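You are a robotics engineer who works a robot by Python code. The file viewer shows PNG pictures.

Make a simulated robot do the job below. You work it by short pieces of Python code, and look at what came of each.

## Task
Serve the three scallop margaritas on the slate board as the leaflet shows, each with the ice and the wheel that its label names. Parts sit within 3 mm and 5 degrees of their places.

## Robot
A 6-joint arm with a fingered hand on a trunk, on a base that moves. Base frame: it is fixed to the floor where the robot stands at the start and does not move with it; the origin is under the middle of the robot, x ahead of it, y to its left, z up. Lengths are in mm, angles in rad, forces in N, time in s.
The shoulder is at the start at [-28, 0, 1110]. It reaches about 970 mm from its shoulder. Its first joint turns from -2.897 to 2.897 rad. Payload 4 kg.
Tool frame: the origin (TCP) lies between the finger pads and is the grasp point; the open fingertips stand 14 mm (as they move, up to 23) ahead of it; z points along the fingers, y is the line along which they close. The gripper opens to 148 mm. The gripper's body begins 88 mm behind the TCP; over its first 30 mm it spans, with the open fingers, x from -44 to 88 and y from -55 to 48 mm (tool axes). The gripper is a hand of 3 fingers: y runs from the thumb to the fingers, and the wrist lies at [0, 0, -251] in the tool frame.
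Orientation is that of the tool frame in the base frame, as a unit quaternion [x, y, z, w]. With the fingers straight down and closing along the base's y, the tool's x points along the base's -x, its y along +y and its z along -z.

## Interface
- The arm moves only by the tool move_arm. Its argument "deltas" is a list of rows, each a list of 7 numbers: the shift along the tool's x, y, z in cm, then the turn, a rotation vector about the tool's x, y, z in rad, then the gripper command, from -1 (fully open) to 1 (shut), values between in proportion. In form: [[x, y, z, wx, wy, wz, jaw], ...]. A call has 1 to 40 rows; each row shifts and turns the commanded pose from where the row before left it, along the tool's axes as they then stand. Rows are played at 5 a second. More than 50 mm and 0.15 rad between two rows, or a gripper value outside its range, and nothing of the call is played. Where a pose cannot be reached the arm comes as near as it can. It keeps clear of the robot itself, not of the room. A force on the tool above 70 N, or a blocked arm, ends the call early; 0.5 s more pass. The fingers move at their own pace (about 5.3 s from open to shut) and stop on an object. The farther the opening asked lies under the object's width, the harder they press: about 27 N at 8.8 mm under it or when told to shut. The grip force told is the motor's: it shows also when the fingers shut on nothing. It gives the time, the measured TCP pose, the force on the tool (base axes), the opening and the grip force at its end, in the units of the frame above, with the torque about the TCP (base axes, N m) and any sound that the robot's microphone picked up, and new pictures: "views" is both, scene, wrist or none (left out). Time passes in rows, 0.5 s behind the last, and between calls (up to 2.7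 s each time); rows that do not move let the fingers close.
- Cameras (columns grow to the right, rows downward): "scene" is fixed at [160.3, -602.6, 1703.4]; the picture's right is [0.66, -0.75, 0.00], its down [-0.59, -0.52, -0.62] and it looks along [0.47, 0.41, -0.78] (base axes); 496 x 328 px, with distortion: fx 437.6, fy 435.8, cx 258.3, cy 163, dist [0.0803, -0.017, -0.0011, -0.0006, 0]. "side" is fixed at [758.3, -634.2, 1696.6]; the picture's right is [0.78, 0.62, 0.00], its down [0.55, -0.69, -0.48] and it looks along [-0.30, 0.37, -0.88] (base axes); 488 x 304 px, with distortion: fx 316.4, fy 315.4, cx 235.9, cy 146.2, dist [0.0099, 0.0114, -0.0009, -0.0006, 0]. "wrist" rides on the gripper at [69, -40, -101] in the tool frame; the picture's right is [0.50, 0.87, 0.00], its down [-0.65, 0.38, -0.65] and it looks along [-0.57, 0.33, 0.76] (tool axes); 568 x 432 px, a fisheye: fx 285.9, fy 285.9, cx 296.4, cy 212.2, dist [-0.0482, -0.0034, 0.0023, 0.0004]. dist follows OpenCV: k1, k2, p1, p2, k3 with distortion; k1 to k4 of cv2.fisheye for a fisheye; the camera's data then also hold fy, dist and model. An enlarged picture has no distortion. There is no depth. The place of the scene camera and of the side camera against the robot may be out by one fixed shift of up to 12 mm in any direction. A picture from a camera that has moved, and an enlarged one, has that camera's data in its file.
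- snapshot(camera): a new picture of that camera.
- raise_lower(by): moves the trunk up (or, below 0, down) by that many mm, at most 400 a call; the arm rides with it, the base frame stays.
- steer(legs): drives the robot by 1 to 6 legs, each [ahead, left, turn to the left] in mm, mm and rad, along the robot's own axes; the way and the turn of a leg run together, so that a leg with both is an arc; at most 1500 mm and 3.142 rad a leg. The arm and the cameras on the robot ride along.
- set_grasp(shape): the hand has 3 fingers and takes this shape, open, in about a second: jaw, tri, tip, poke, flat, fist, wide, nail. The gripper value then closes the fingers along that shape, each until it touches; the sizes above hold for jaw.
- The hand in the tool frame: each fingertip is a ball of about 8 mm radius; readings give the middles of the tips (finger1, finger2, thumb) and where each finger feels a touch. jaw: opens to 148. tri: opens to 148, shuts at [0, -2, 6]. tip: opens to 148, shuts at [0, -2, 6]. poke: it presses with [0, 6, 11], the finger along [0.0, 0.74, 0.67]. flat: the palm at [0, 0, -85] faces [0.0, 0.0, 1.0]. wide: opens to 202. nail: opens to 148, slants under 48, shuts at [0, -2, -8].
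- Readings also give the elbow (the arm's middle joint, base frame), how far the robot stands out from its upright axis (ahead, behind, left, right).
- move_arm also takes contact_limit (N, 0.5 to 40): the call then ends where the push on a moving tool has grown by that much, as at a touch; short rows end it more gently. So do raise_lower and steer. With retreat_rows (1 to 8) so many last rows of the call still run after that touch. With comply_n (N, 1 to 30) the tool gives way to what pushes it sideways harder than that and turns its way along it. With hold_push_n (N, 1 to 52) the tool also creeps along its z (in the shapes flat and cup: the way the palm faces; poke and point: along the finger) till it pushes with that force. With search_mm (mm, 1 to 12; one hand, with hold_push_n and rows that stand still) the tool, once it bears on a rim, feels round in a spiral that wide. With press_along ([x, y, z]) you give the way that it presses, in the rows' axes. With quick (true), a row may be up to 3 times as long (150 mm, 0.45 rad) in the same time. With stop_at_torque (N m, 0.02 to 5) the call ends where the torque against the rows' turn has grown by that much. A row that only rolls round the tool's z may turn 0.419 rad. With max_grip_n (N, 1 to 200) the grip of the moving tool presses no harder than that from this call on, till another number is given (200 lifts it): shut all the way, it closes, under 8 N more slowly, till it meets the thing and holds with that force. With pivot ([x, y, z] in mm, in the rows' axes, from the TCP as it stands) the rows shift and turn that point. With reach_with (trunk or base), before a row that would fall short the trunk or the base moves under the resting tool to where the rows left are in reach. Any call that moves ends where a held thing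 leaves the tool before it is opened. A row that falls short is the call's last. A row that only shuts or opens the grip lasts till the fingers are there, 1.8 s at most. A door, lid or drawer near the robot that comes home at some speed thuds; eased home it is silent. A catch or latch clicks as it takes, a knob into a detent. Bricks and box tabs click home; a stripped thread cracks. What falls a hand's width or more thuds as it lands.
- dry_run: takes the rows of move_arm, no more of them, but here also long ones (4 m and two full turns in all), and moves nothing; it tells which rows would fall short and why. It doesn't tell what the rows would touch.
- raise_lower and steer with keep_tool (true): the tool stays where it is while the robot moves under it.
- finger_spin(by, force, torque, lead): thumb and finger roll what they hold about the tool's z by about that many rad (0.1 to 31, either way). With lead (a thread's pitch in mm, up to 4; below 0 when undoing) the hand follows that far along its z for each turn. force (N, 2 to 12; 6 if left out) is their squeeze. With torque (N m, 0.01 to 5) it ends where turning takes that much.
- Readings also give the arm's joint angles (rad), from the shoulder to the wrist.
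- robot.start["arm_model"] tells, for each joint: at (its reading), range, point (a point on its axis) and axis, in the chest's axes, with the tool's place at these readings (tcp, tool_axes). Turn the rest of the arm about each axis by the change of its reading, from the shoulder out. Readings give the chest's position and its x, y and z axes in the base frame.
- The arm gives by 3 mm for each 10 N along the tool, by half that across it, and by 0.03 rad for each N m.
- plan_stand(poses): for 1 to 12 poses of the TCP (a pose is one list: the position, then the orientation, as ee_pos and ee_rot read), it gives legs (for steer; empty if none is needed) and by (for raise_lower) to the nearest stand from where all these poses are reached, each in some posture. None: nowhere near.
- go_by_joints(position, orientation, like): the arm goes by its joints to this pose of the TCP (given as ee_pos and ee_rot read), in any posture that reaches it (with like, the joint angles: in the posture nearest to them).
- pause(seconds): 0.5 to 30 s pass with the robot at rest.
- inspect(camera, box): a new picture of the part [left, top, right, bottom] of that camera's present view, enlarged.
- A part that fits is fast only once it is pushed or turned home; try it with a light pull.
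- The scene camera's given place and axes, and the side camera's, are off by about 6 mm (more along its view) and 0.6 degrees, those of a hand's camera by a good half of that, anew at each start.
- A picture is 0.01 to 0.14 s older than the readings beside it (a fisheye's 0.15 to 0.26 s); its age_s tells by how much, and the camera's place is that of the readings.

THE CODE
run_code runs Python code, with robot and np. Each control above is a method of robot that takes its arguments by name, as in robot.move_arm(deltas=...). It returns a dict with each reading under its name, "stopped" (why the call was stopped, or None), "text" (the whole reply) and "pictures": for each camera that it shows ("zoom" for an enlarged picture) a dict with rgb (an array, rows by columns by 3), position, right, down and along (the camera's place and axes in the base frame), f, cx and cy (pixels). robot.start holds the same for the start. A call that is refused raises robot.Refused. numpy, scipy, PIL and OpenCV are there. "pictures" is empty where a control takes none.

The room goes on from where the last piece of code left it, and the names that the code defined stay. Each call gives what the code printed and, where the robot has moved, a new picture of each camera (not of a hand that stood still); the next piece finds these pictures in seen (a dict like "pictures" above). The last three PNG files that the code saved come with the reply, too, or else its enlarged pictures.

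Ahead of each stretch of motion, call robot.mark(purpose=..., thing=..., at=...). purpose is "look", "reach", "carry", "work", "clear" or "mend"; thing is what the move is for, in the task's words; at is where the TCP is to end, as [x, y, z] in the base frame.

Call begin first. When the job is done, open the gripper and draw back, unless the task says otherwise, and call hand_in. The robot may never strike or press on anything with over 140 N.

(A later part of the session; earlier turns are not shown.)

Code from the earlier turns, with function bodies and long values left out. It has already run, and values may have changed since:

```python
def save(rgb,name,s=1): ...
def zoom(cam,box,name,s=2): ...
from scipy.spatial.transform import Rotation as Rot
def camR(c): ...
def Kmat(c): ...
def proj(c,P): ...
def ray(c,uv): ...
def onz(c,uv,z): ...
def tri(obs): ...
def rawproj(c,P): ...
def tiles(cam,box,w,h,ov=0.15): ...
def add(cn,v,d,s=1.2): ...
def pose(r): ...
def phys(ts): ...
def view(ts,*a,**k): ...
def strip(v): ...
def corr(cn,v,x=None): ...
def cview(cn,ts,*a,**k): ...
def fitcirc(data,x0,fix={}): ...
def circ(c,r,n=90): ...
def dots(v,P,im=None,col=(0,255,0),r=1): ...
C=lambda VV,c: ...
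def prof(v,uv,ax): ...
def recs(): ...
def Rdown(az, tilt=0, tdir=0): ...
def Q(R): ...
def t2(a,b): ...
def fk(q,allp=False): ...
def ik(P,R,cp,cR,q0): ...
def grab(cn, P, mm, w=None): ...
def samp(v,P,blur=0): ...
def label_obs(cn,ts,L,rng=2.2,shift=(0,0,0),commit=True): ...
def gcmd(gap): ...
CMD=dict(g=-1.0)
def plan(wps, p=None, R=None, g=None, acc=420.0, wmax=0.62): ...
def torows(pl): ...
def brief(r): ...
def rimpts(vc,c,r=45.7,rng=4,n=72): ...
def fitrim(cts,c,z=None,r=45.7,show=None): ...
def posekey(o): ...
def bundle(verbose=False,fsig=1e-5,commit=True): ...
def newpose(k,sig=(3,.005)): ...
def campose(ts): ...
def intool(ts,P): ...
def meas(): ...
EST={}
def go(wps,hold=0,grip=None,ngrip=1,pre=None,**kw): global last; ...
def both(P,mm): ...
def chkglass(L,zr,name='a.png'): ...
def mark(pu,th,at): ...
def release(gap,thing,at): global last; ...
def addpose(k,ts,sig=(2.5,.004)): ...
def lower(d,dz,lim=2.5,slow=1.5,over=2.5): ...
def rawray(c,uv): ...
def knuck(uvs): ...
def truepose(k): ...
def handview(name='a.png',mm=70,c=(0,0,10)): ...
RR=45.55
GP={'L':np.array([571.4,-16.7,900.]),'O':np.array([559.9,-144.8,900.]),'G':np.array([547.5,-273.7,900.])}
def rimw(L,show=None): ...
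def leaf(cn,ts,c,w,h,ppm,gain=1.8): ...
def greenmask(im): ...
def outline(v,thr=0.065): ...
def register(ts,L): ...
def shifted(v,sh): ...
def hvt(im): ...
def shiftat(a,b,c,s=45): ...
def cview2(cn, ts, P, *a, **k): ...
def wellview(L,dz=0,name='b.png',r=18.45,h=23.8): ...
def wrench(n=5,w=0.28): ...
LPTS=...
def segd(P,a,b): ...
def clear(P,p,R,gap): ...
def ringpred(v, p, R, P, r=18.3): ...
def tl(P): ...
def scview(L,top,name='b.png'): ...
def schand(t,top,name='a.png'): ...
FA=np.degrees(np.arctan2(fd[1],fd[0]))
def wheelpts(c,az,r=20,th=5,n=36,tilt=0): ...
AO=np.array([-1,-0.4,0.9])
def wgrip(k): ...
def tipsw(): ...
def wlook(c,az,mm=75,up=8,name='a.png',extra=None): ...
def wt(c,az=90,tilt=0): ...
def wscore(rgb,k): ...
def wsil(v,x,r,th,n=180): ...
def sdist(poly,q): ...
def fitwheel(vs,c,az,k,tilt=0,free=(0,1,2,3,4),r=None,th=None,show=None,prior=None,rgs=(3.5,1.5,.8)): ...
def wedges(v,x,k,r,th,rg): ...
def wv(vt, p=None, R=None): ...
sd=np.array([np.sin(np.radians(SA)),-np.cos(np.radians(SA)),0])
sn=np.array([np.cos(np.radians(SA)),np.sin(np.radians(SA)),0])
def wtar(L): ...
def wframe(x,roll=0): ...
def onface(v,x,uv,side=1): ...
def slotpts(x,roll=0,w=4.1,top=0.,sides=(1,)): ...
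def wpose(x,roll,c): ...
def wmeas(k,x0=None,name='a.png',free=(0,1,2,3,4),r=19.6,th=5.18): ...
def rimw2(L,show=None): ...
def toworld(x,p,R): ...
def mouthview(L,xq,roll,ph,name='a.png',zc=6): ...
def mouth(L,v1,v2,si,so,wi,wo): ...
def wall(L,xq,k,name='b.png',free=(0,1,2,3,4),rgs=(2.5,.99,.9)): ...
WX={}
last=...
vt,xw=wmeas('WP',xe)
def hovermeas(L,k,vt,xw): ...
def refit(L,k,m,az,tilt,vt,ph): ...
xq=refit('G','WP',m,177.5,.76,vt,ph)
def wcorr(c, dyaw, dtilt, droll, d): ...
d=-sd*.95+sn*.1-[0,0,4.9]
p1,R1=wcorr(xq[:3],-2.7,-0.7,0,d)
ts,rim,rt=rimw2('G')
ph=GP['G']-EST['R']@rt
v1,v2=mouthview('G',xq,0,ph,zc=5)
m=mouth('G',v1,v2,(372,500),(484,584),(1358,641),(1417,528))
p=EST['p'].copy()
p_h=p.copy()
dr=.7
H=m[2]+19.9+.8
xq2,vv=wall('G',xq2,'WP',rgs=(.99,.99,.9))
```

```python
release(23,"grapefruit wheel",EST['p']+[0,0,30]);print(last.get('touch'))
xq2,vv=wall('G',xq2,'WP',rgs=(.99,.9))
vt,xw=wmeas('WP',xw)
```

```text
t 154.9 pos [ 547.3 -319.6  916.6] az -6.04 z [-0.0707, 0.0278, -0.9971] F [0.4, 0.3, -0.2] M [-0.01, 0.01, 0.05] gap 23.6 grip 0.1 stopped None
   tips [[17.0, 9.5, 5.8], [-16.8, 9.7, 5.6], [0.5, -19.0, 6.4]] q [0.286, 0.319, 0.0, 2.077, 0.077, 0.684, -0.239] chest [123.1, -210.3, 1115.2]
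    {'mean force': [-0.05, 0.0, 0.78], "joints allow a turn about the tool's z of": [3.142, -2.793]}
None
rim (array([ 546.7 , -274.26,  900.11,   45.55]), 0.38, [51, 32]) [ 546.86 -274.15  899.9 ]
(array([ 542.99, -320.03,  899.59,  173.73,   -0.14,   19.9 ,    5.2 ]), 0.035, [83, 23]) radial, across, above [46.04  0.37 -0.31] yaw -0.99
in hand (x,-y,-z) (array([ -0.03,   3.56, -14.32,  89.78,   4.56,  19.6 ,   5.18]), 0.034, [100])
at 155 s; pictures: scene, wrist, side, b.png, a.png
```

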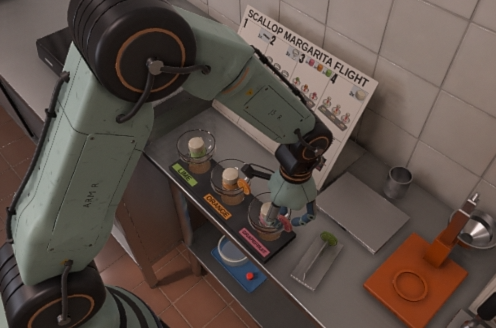

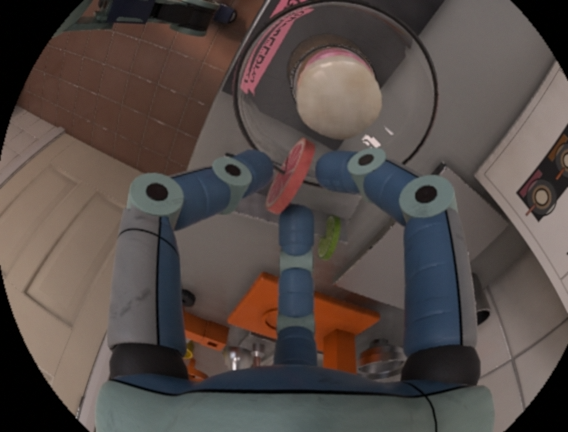

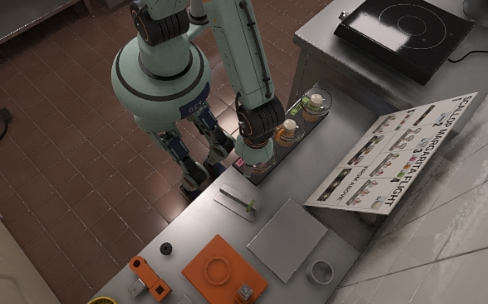

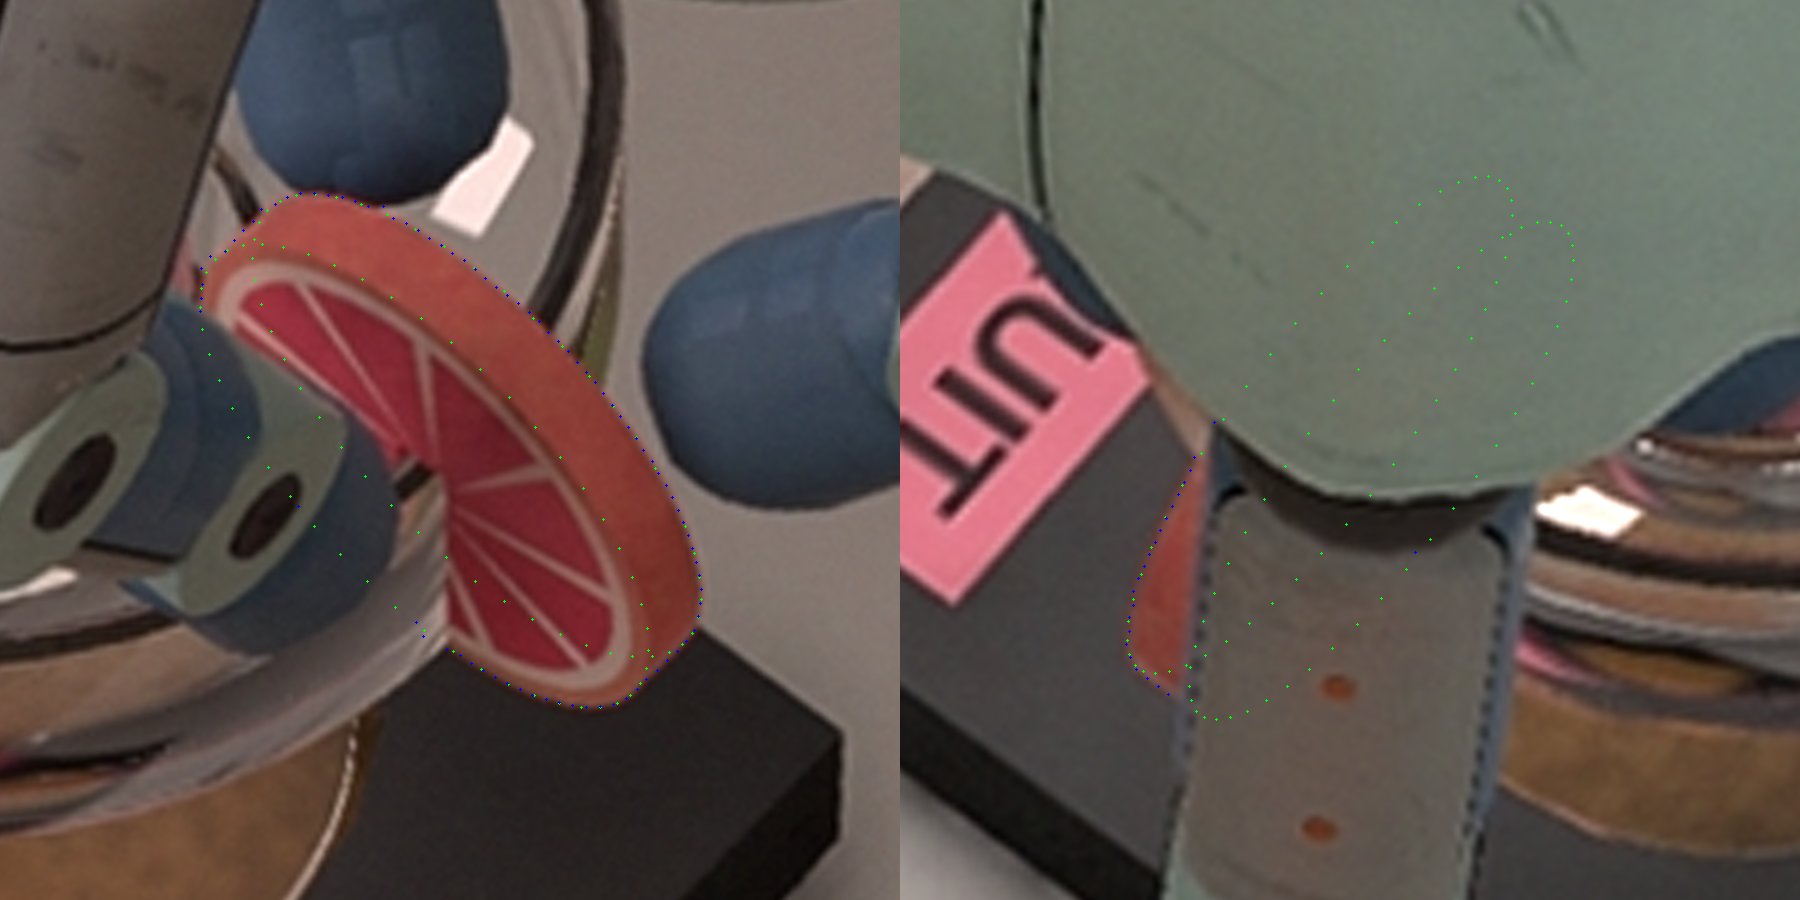

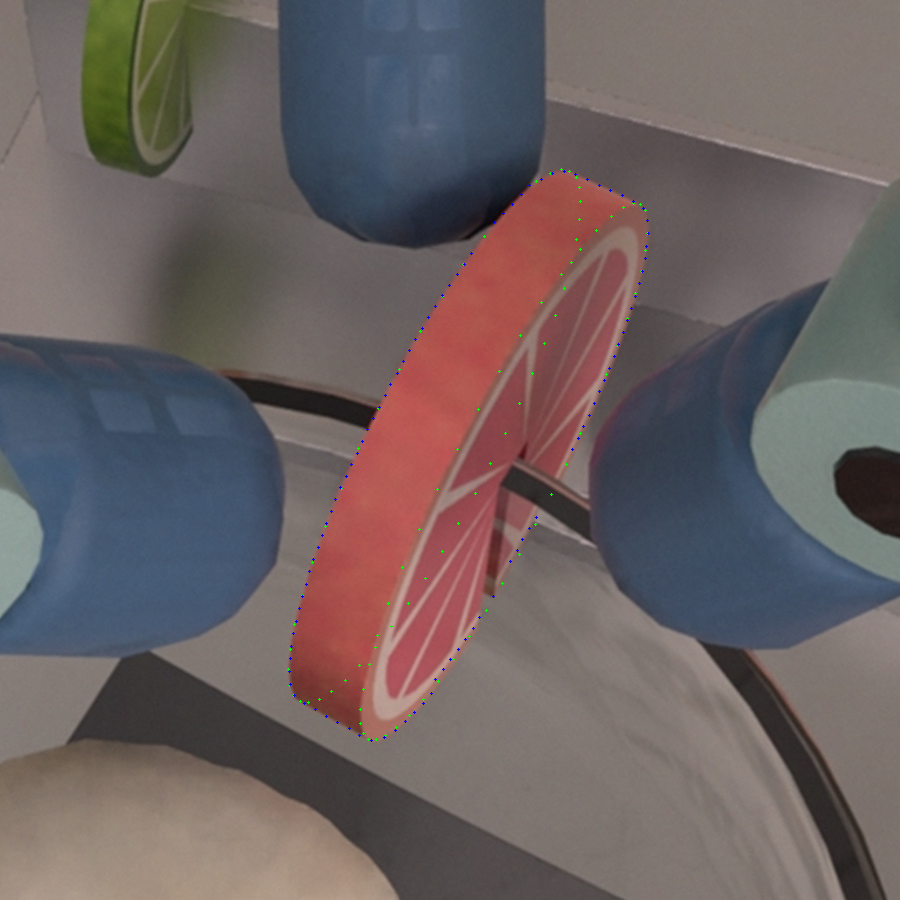

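```python
GO=np.array([3.2,1.0,19.4])
pg=WX['WG'][:3]+GO;p=EST['p'].copy();print(clear(LPTS,pg,Rdown(FA),24))
mark("reach","lime wheel",pg)
go([dict(p=p+[0,0,13],v=50,b=0),dict(p=p+[0,0,35],v=110,b=10),dict(p=[pg[0],pg[1],938],R=Rdown(FA),g=gcmd(23),v=170,b=25),dict(p=pg+[0,0,20],v=90)],hold=1)
vt,xw=wmeas('WG',np.array([0,3.7,-37.5,90,0]))
```

```text
{'f1': 125.4, 'f1L': 120.8, 'f2': 152.9, 'f2L': 158.7, 'th': 164.7, 'thL': 170.5, 'box': 136.7, 'cyl': 148.9, 'wrist': 182.1, 'cam': 192.9}
t 157.4 pos [ 612.2 -394.   879.1] az 6.81 z [-0.0032, 0.0055, -1.0] F [-0.2, -0.6, 0.1] M [-0.02, 0.0, 0.01] gap 23.4 grip 0.1 stopped None
   tips [[17.0, 9.5, 5.8], [-16.8, 9.7, 5.6], [0.5, -19.0, 6.4]] q [0.387, 0.52, 0.0, 1.847, 0.094, 0.648, -0.576] chest [123.0, -210.2, 1115.2]
    {"joints allow a turn about the tool's z of": [3.491, -2.443]}
   rows 11 err [-0.03  0.69 -0.03] [0.24 0.18 0.02]
in hand (x,-y,-z) (array([ -1.41,   3.6 , -36.68,  90.08,   0.75,  19.6 ,   5.18]), 0.029, [78])
at 157 s; pictures: scene, wrist, side, a.png
```

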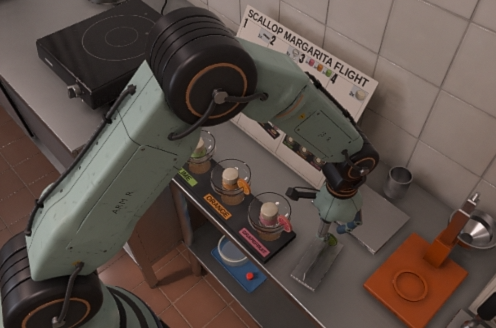

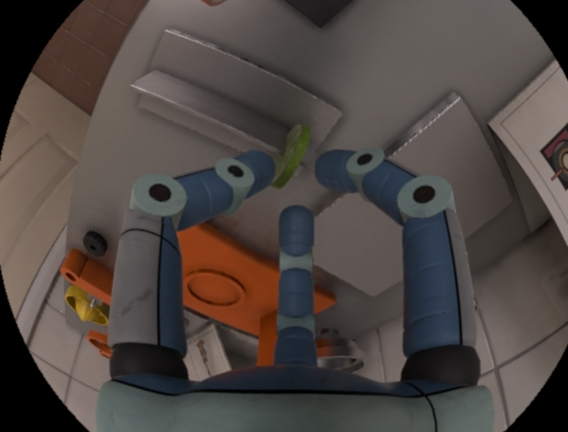

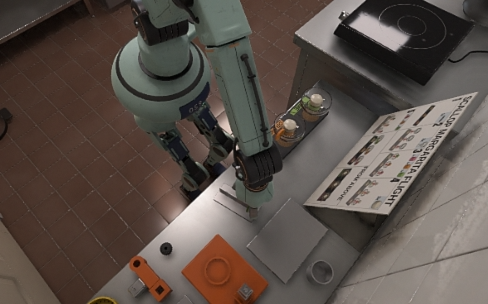

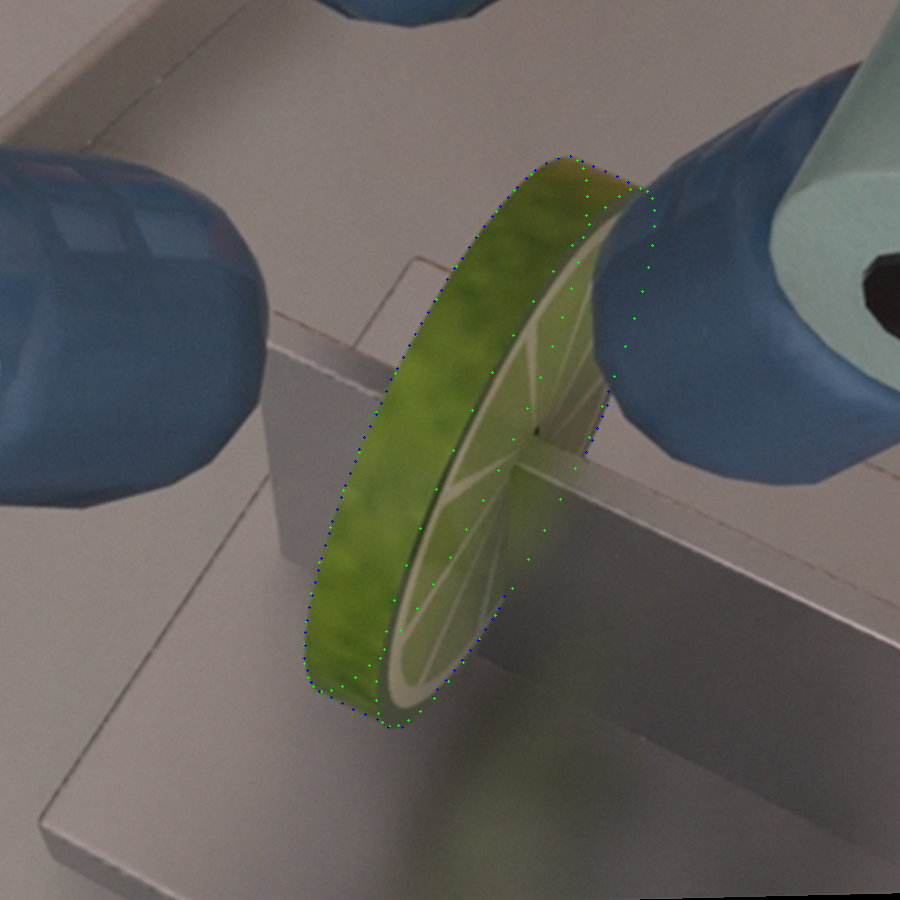

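```python
pg=EST['p']+EST['R']@np.array([-1.5,0.1,0])-[0,0,19.0];print(pg)
go([dict(p=pg+[0,0,13],R=Rdown(6.7),v=25,b=4),dict(p=pg,v=25)],contact_limit=3)
print(last.get('touch'))
vt,xw=wmeas('WG',np.array([0,3.7,-16.5,90,0]),name='b.png')
if not last['stopped'] and abs(xw[1]-3.8)<1.2 and abs(xw[0])<1.5 and -18.6<xw[2]<-15:
    last=robot.move_arm(deltas=[[0]*6+[1]]*2,max_grip_n=4);CMD['g']=1;brief(last)
    vt,xw=wmeas('WG',xw)
```

```text
[ 611.68 -395.43  859.89]
t 158.7 pos [ 611.6 -393.8  860.5] az 6.81 z [-0.0032, 0.0055, -1.0] F [0.5, -0.7, -0.2] M [0.0, 0.02, 0.0] gap 23.4 grip 0.1 stopped None
   tips [[17.0, 9.5, 5.8], [-16.8, 9.7, 5.6], [0.5, -19.0, 6.4]] q [0.387, 0.559, 0.0, 1.843, 0.098, 0.611, -0.581] chest [123.2, -210.3, 1115.2]
    {"joints allow a turn about the tool's z of": [3.491, -2.443]}
   rows 5 err [0.33 1.39 0.43] [0.28 0.2  0.02]
None
in hand (x,-y,-z) (array([  2.11,   6.02, -11.44,  91.72,   0.96,  19.6 ,   5.18]), 0.093, [46])
at 159 s; pictures: scene, wrist, side, b.png
```

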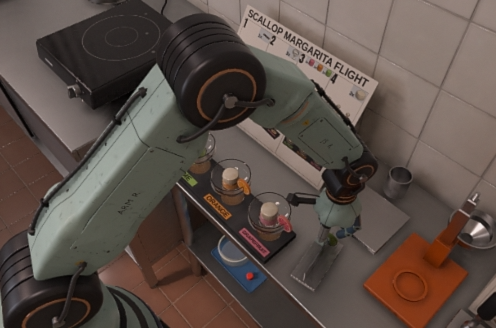

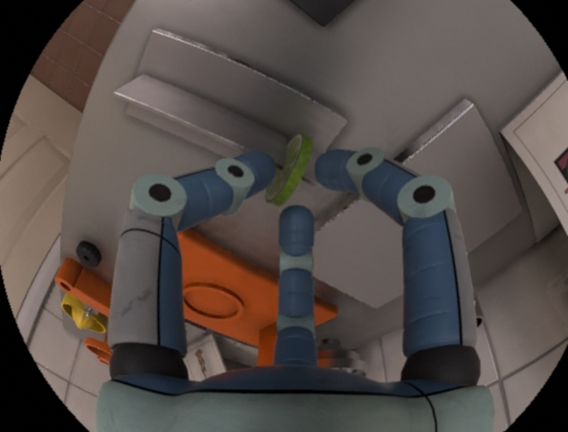

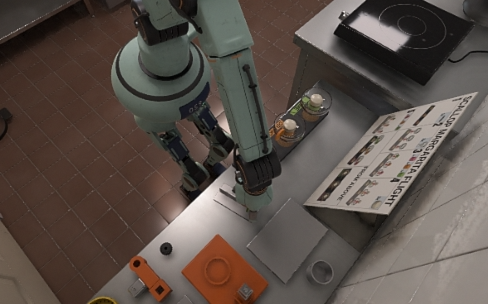

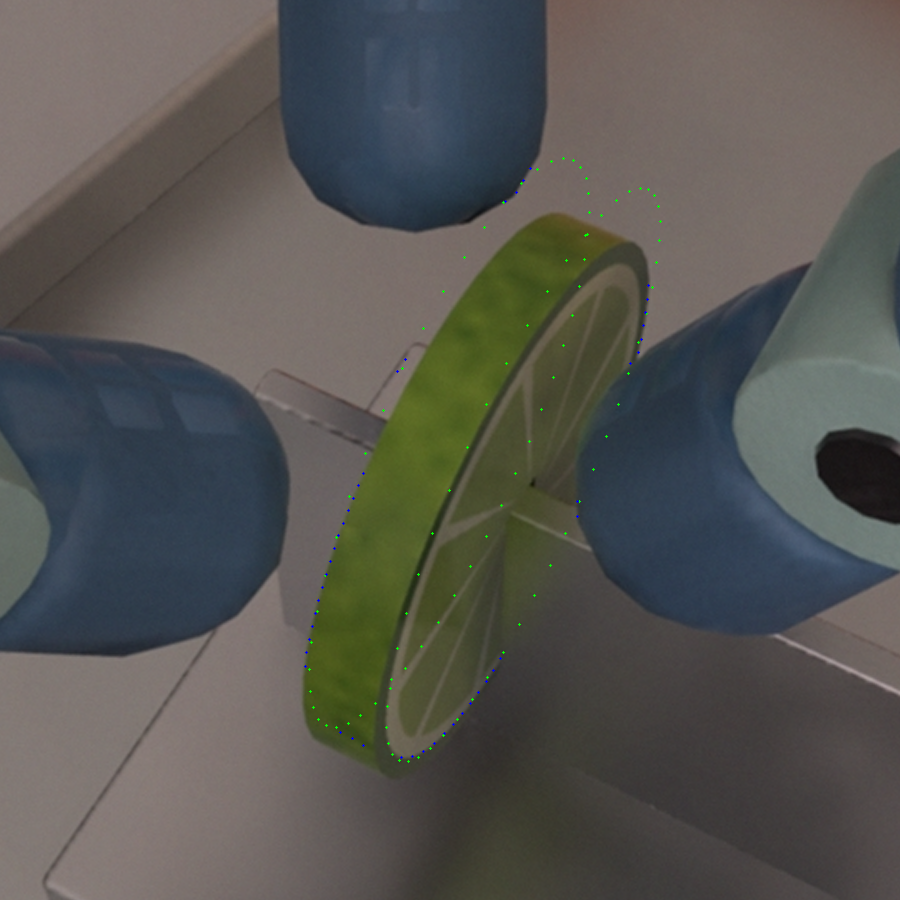

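```python
vt,xw=wmeas('WG',np.array([0.3,4.5,-20,90,0]),name='b.png')
```

```text
in hand (x,-y,-z) (array([  0.16,   4.33, -19.5 ,  90.  ,   0.82,  19.6 ,   5.18]), 0.031, [83])
at 159 s; pictures: b.png
```

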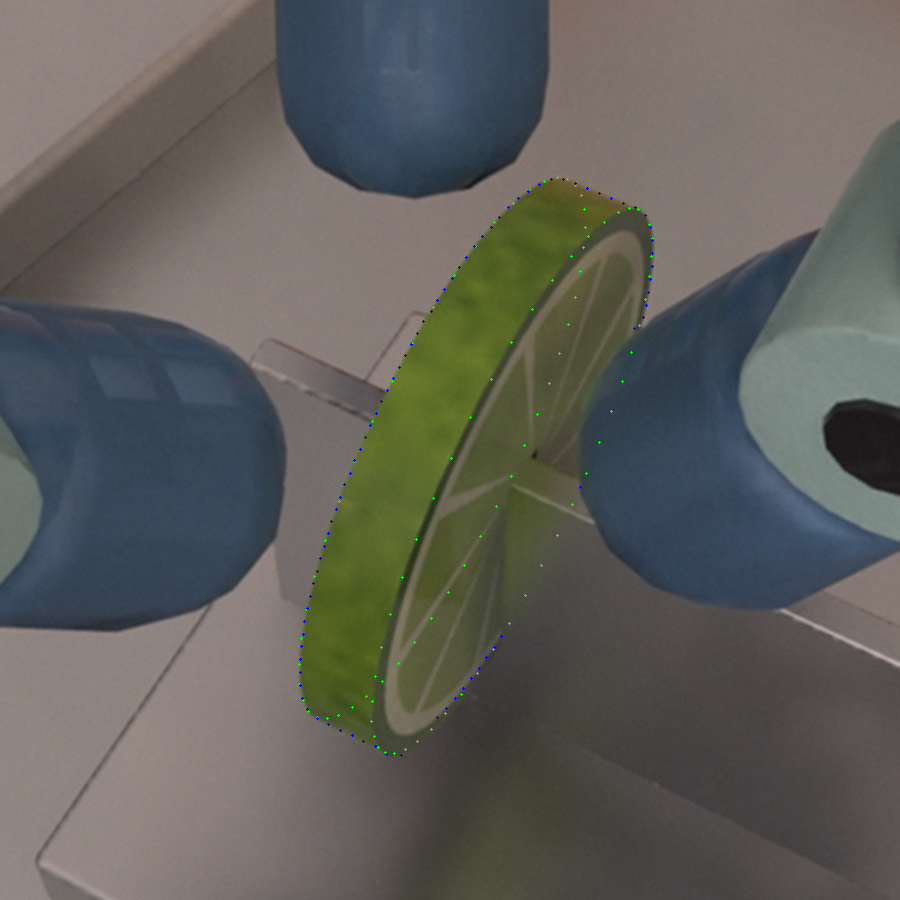

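```python
pg=EST['p']+EST['R']@np.array([0,-0.5,0])-[0,0,2.0]
go([dict(p=pg,v=20)],grip=1,ngrip=2,max_grip_n=4)
vt,xw=wmeas('WG',np.array([-0.2,3.5,-16.3,89.5,2.5]))
ctr=both(GP['L'],130);o=fitrim(ctr,GP['L'],r=RR,z=899.9);print(o,GP['L'])
```

```text
t 160.6 pos [ 611.5 -395.6  859.1] az 6.81 z [-0.0032, 0.0055, -1.0] F [-0.4, 0.4, 0.2] M [-0.02, 0.0, 0.0] gap 6.4 grip 4.2 stopped None
   tips [[8.4, 5.1, 5.5], [-6.6, 5.8, 4.3], [0.7, -13.0, 6.4]] q [0.389, 0.562, 0.0, 1.847, 0.099, 0.606, -0.585] chest [123.1, -210.3, 1115.2]
    {'mean force': [0.24, 0.19, 0.0], 'touch': [[4.6, 1.6, 5.0], [-4.1, -0.7, 5.7], [0.0, -7.6, 4.7]], "joints allow a turn about the tool's z of": [3.491, -2.443]}
   rows 3 err [-0.04 -0.32  0.43] [0.16 0.1  0.02]
in hand (x,-y,-z) (array([  0.59,   3.82, -15.13,  88.98,   4.94,  19.6 ,   5.18]), 0.031, [70])
(array([571.68, -16.44, 899.9 ,  45.55]), 0.34, [30, 71]) [571.41 -16.63 899.9 ]
at 161 s; pictures: scene, wrist, side, a.png
```

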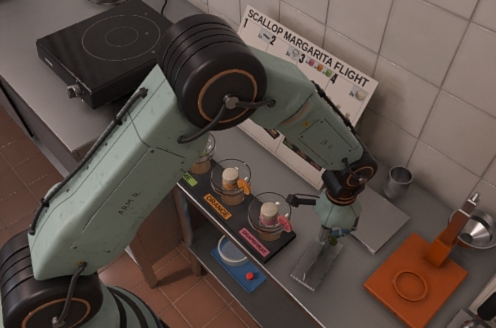

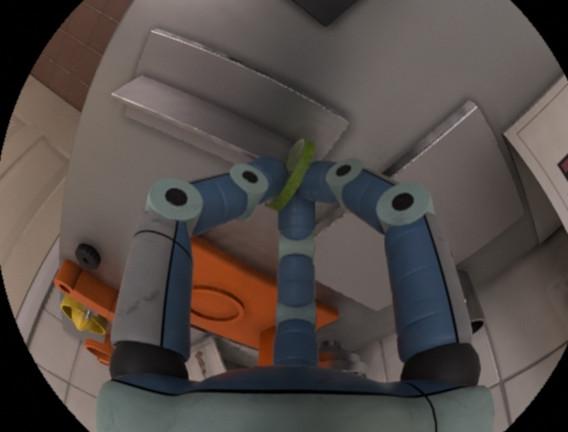

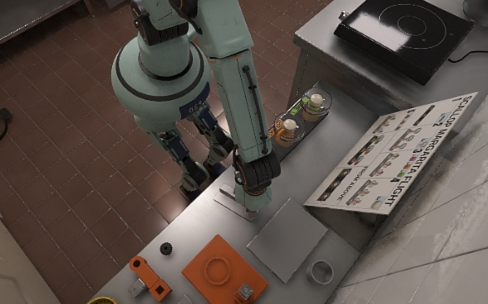

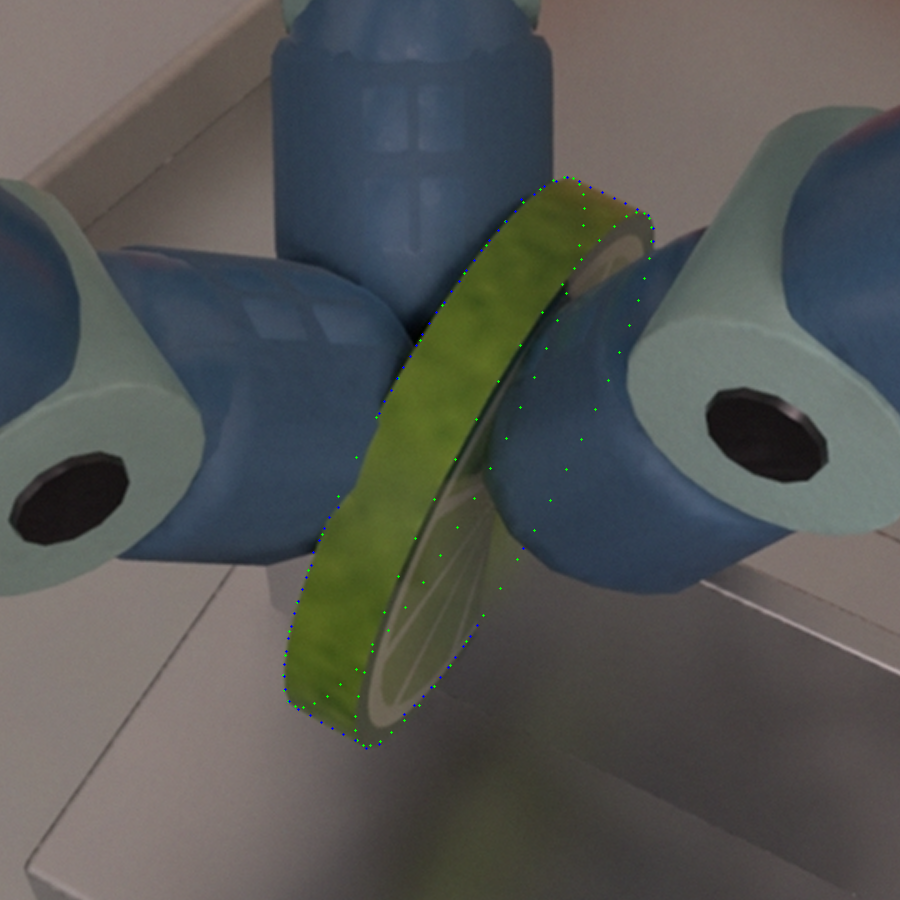

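```python
GP['L']=np.array([571.55,-16.53,899.9])
xe=np.array([-.9,3.5,-16,89.3,4.8,19.9,5.2])
pt,Rt=wpose(xe,1.0,wtar('L')+[0,0,19.6+7]);print(pt)
mark("carry","lime wheel",pt-[0,0,25])
p=EST['p'].copy()
wps=[dict(p=p+[0,0,22],v=40,b=0),dict(p=[p[0]-1,p[1]+4,966],v=150,b=40),dict(p=[pt[0]+1,pt[1]-2,966],R=Rt,v=180,b=18),dict(p=pt,v=45)]
pl=plan(wps,EST['p'],EST['R']);print(np.round(pl[0],0));cl=min(min(clear(LPTS,a,b,10).values()) for a,b in zip(pl[0],pl[1]));print(cl)
dr_=robot.dry_run(deltas=torows(pl))['text'];print(dr_[:100])
if cl>50 and dr_.startswith('every row'):
    go(wps,hold=1);print(last.get('touch'))
    vt,xw=wmeas('WG',xw)
```

```text
[571.22 -62.06 943.07]
[[ 611. -395.  858.]
 [ 611. -395.  864.]
 [ 611. -395.  872.]
 [ 611. -395.  879.]
 [ 611. -395.  893.]
 [ 611. -393.  920.]
 [ 610. -388.  948.]
 [ 607. -365.  965.]
 [ 603. -331.  966.]
 [ 599. -296.  966.]
 [ 595. -262.  966.]
 [ 591. -228.  966.]
 [ 587. -194.  966.]
 [ 583. -159.  966.]
 [ 579. -125.  966.]
 [ 576.  -97.  966.]
 [ 574.  -79.  966.]
 [ 573.  -70.  963.]
 [ 572.  -65.  957.]
 [ 571.  -63.  948.]
 [ 571.  -62.  943.]]
126.6
every row is in reach
fingertips at the last pose, as now bent (base frame): [[576.0, -54.0, 937.0],
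t 165.0 pos [570.7 -61.8 942.8] az -4.34 z [-0.0783, 0.0228, -0.9967] F [0.4, 0.4, -0.2] M [-0.01, -0.02, 0.01] gap 6.1 grip 4.5 stopped None
   tips [[8.3, 3.9, 5.5], [-6.8, 3.6, 5.7], [0.7, -13.0, 6.4]] q [-0.325, 0.333, 0.0, 1.946, -0.002, 0.794, 0.401] chest [123.1, -210.3, 1115.2]
    {'touch': [[5.8, 0.0, 5.8], [-4.9, -1.3, 5.9], [0.7, -6.4, 5.9]], "joints allow a turn about the tool's z of": [2.618, -3.316]}
   rows 21 err [-0.16  0.56 -0.56] [-0.22 -0.16  0.15]
[[5.8, 0.0, 5.8], [-4.9, -1.3, 5.9], [0.7, -6.4, 5.9]]
in hand (x,-y,-z) (array([  0.91,   4.17, -14.93,  89.1 ,   5.6 ,  19.6 ,   5.18]), 0.037, [71])
at 165 s; pictures: scene, wrist, side, a.png
```

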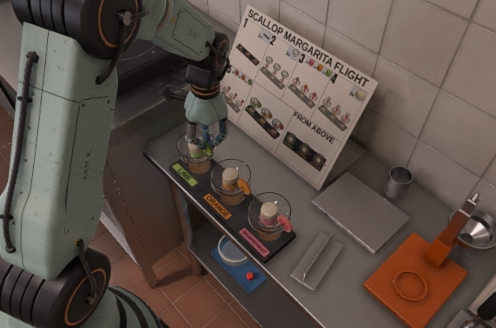

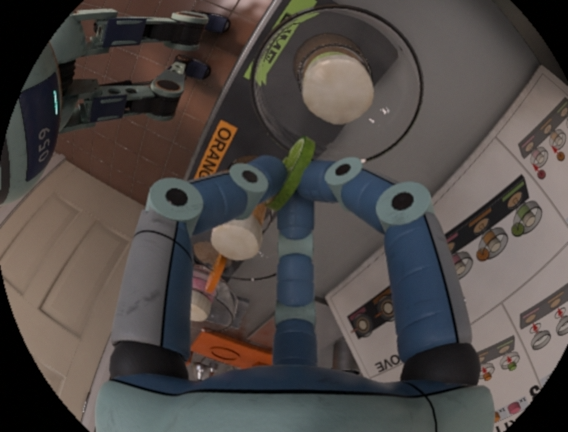

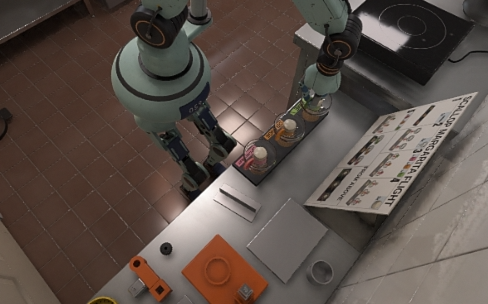

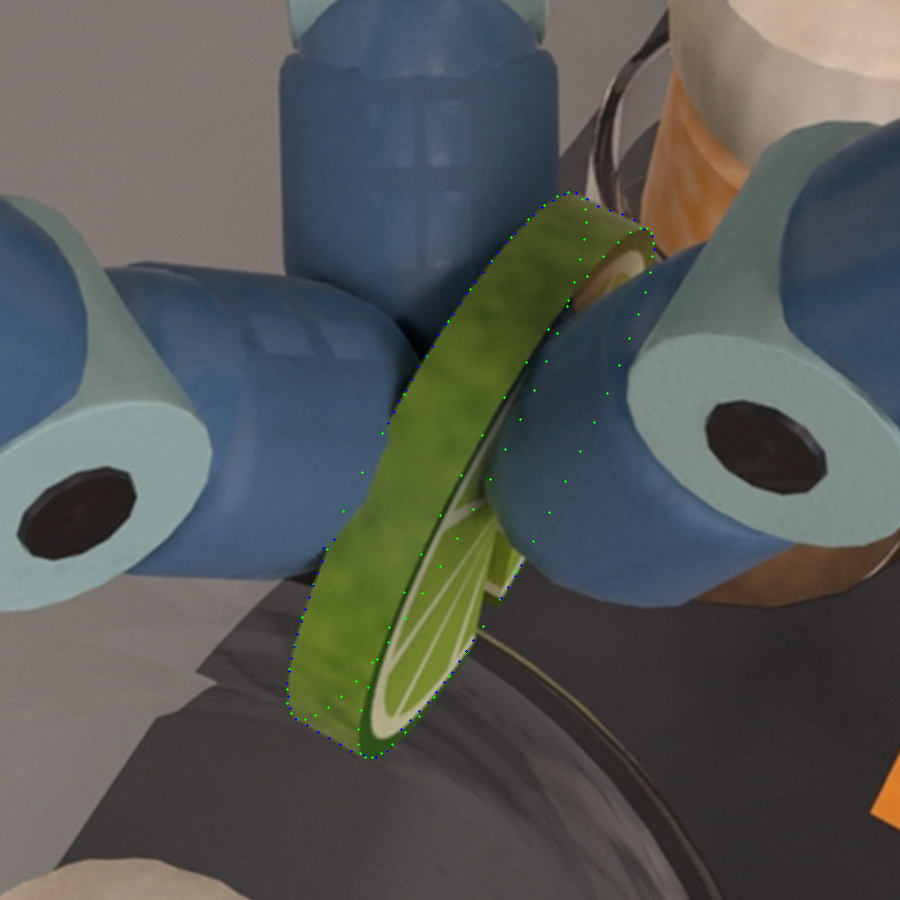

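```python
ctr=both(GP['L'],130);print(fitrim(ctr,GP['L'],r=RR,z=899.9),fitrim(ctr[:1],GP['L'],r=RR,z=899.9))
xq,ph=hovermeas('L','WG',vt,xw)
v1,v2=mouthview('L',xq,0,ph,zc=8)
```

```text
(array([571.69, -16.47, 899.9 ,  45.55]), 0.31, [51, 45]) (array([571.64, -16.53, 899.9 ,  45.55]), 0.35, [51])
rim (array([571.89, -16.19, 900.44,  45.55]), 0.22, [64]) in tool [44.37  0.43 42.45]
TCP by rim [571.06 -61.72 941.47] [572.16 -61.47 941.97]
[566.19 -61.5  924.5  174.57   0.86  19.6    5.18]
(array([566.35, -61.68, 924.29, 174.96,   0.49,  20.03,   5.16]), 0.092, [62, 62, 71]) radial, across, above [45.44 -1.03 24.39] yaw 0.23
at 165 s; pictures: a.png
```

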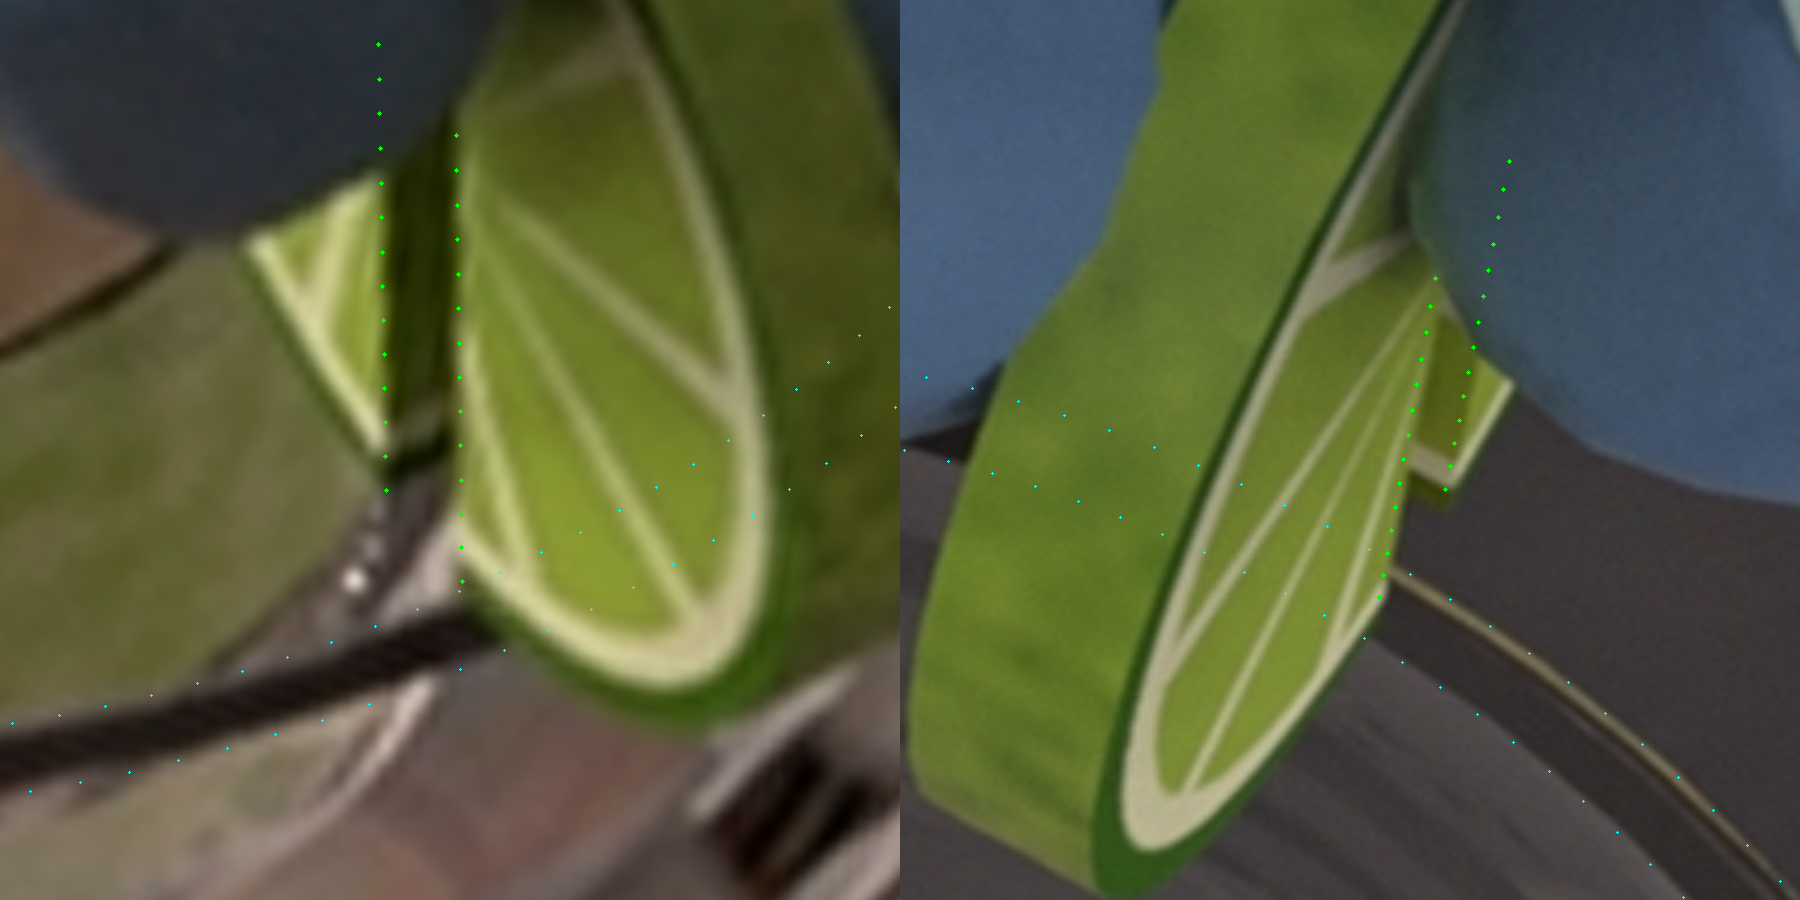

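```python
m=mouth('L',v1,v2,(385,495),(462,590),(1379,622),(1446,510))
if abs(m[0]-RR)<0.5:
    p=EST['p'].copy();p_h=p.copy();dd=sd*(RR-m[0])*.8+sn*.5;H=m[2]+19.9+.8
    go([dict(p=p+dd-[0,0,m[2]-1.5],v=12,b=0),dict(p=p+dd-[0,0,m[2]+3],v=8,b=0),dict(p=p+dd-[0,0,H-3],v=20,b=0),dict(p=p+dd-[0,0,H+1],v=6)],contact_limit=1.8)
    print(last.get('touch'),EST['p']-p_h)
    xq2=xq.copy();xq2[:3]+=EST['p']-p_h
    xq2,vv=wall('L',xq2,'WG',rgs=(.99,.99,.9))
```

```text
[43.05 -3.51  4.22] [0.23 0.23]
[47.28 -3.49  4.19] [0.18 0.18]
mouth: radial, across, above [45.17 -3.5   4.2 ]
t 168.2 pos [570.5 -63.1 916.3] az -4.34 z [-0.0783, 0.0228, -0.9967] F [-0.7, 0.0, 1.3] M [0.01, 0.02, -0.01] gap 6.5 grip 4.0 stopped stopped in row 12: the force on the tool changed by as much as was asked; the commanded pose now lies on the row's line, as far along as the tool got
   tips [[7.9, 5.3, 5.4], [-6.1, 4.7, 4.7], [0.7, -13.0, 6.4]] q [-0.321, 0.382, 0.0, 1.96, -0.002, 0.731, 0.398] chest [123.1, -210.3, 1115.2]
    {'touch': [[5.2, 0.1, 4.8], [-3.0, 0.1, 6.2], [-1.5, -6.8, 5.9]], "joints allow a turn about the tool's z of": [2.618, -3.316], 'stopped in row 12': "the force on the tool changed by as much as was asked; the commanded pose now lies on the row's line, as far along as the tool got"}
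   rows 12 err [-0.46 -0.2  -0.24] [-0.12 -0.1   0.08]
[[5.2, 0.1, 4.8], [-3.0, 0.1, 6.2], [-1.5, -6.8, 5.9]] [  0.01  -0.55 -26.15]
rim (array([571.67, -16.41, 899.78,  45.55]), 0.35, [48, 27]) [571.55 -16.53 899.9 ]
(array([566.9 , -62.16, 899.47, 176.46,   0.3 ,  19.9 ,   5.2 ]), 0.054, [70, 69]) radial, across, above [45.86 -0.43 -0.43] yaw 1.74
at 168 s; pictures: scene, wrist, side, b.png
```

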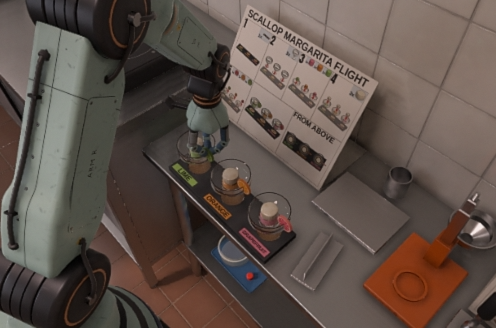

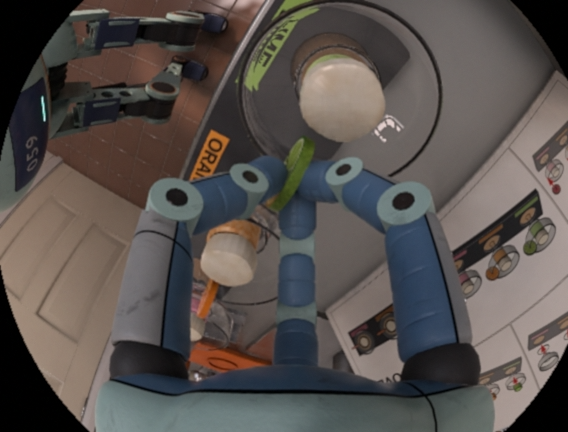

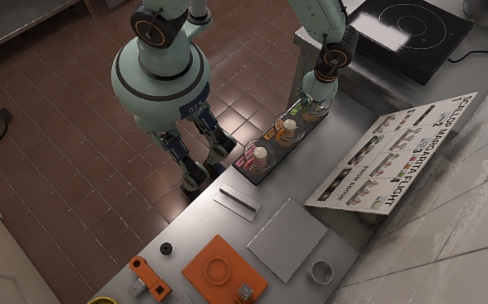

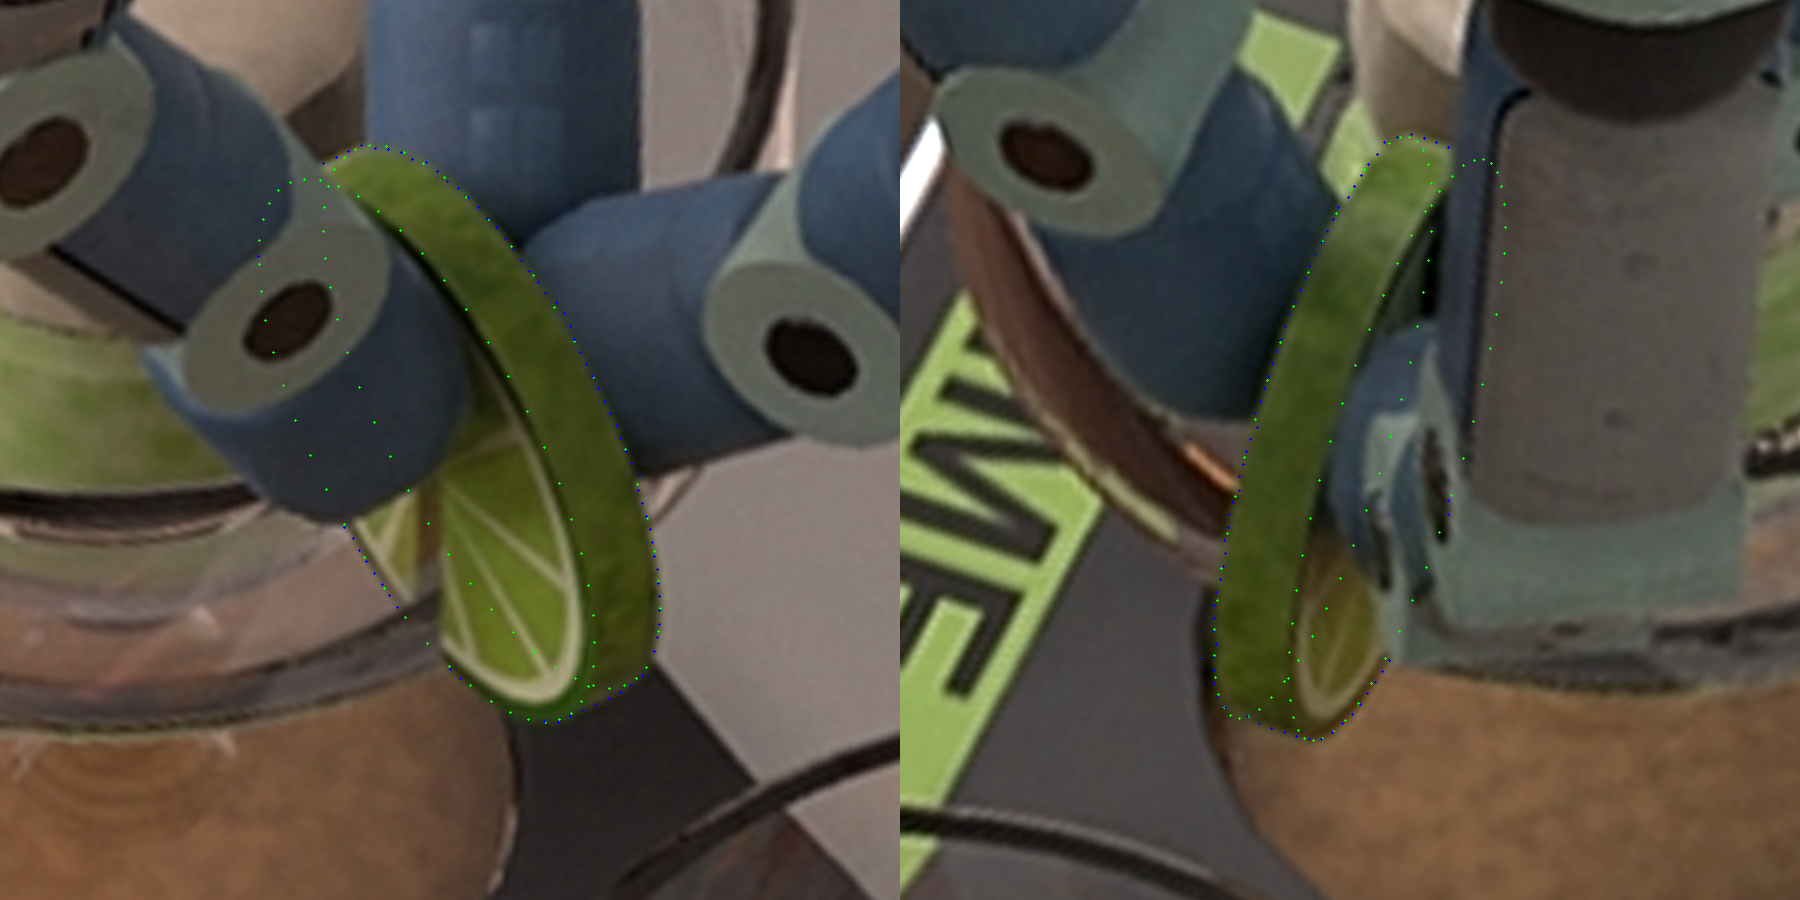

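```python
release(24,"lime wheel",[545,-62,1060]);print(last.get('touch'))
xq2,vv=wall('L',xq2,'WG',rgs=(.99,.9))
vt,xw=wmeas('WG',xw)
```

```text
t 169.4 pos [570.5 -63.1 916. ] az -4.34 z [-0.0783, 0.0228, -0.9967] F [0.0, 0.0, 0.3] M [0.01, -0.02, 0.03] gap 23.2 grip 0.1 stopped None
   tips [[17.2, 9.9, 5.8], [-17.4, 9.9, 5.6], [0.1, -21.3, 6.3]] q [-0.321, 0.382, 0.0, 1.96, -0.002, 0.731, 0.398] chest [123.1, -210.3, 1115.2]
    {'mean force': [0.16, 0.31, 0.3], "joints allow a turn about the tool's z of": [2.618, -3.316]}
None
rim (array([571.7 , -16.45, 899.87,  45.55]), 0.25, [51, 22]) [571.55 -16.53 899.9 ]
(array([566.52, -62.15, 899.43, 175.59,   0.05,  19.9 ,   5.2 ]), 0.047, [76, 60]) radial, across, above [45.89 -0.82 -0.47] yaw 0.87
in hand (x,-y,-z) (array([  0.82,   4.26, -14.43,  89.88,   5.23,  19.6 ,   5.18]), 0.027, [102])
at 169 s; pictures: scene, wrist, side, b.png, a.png
```

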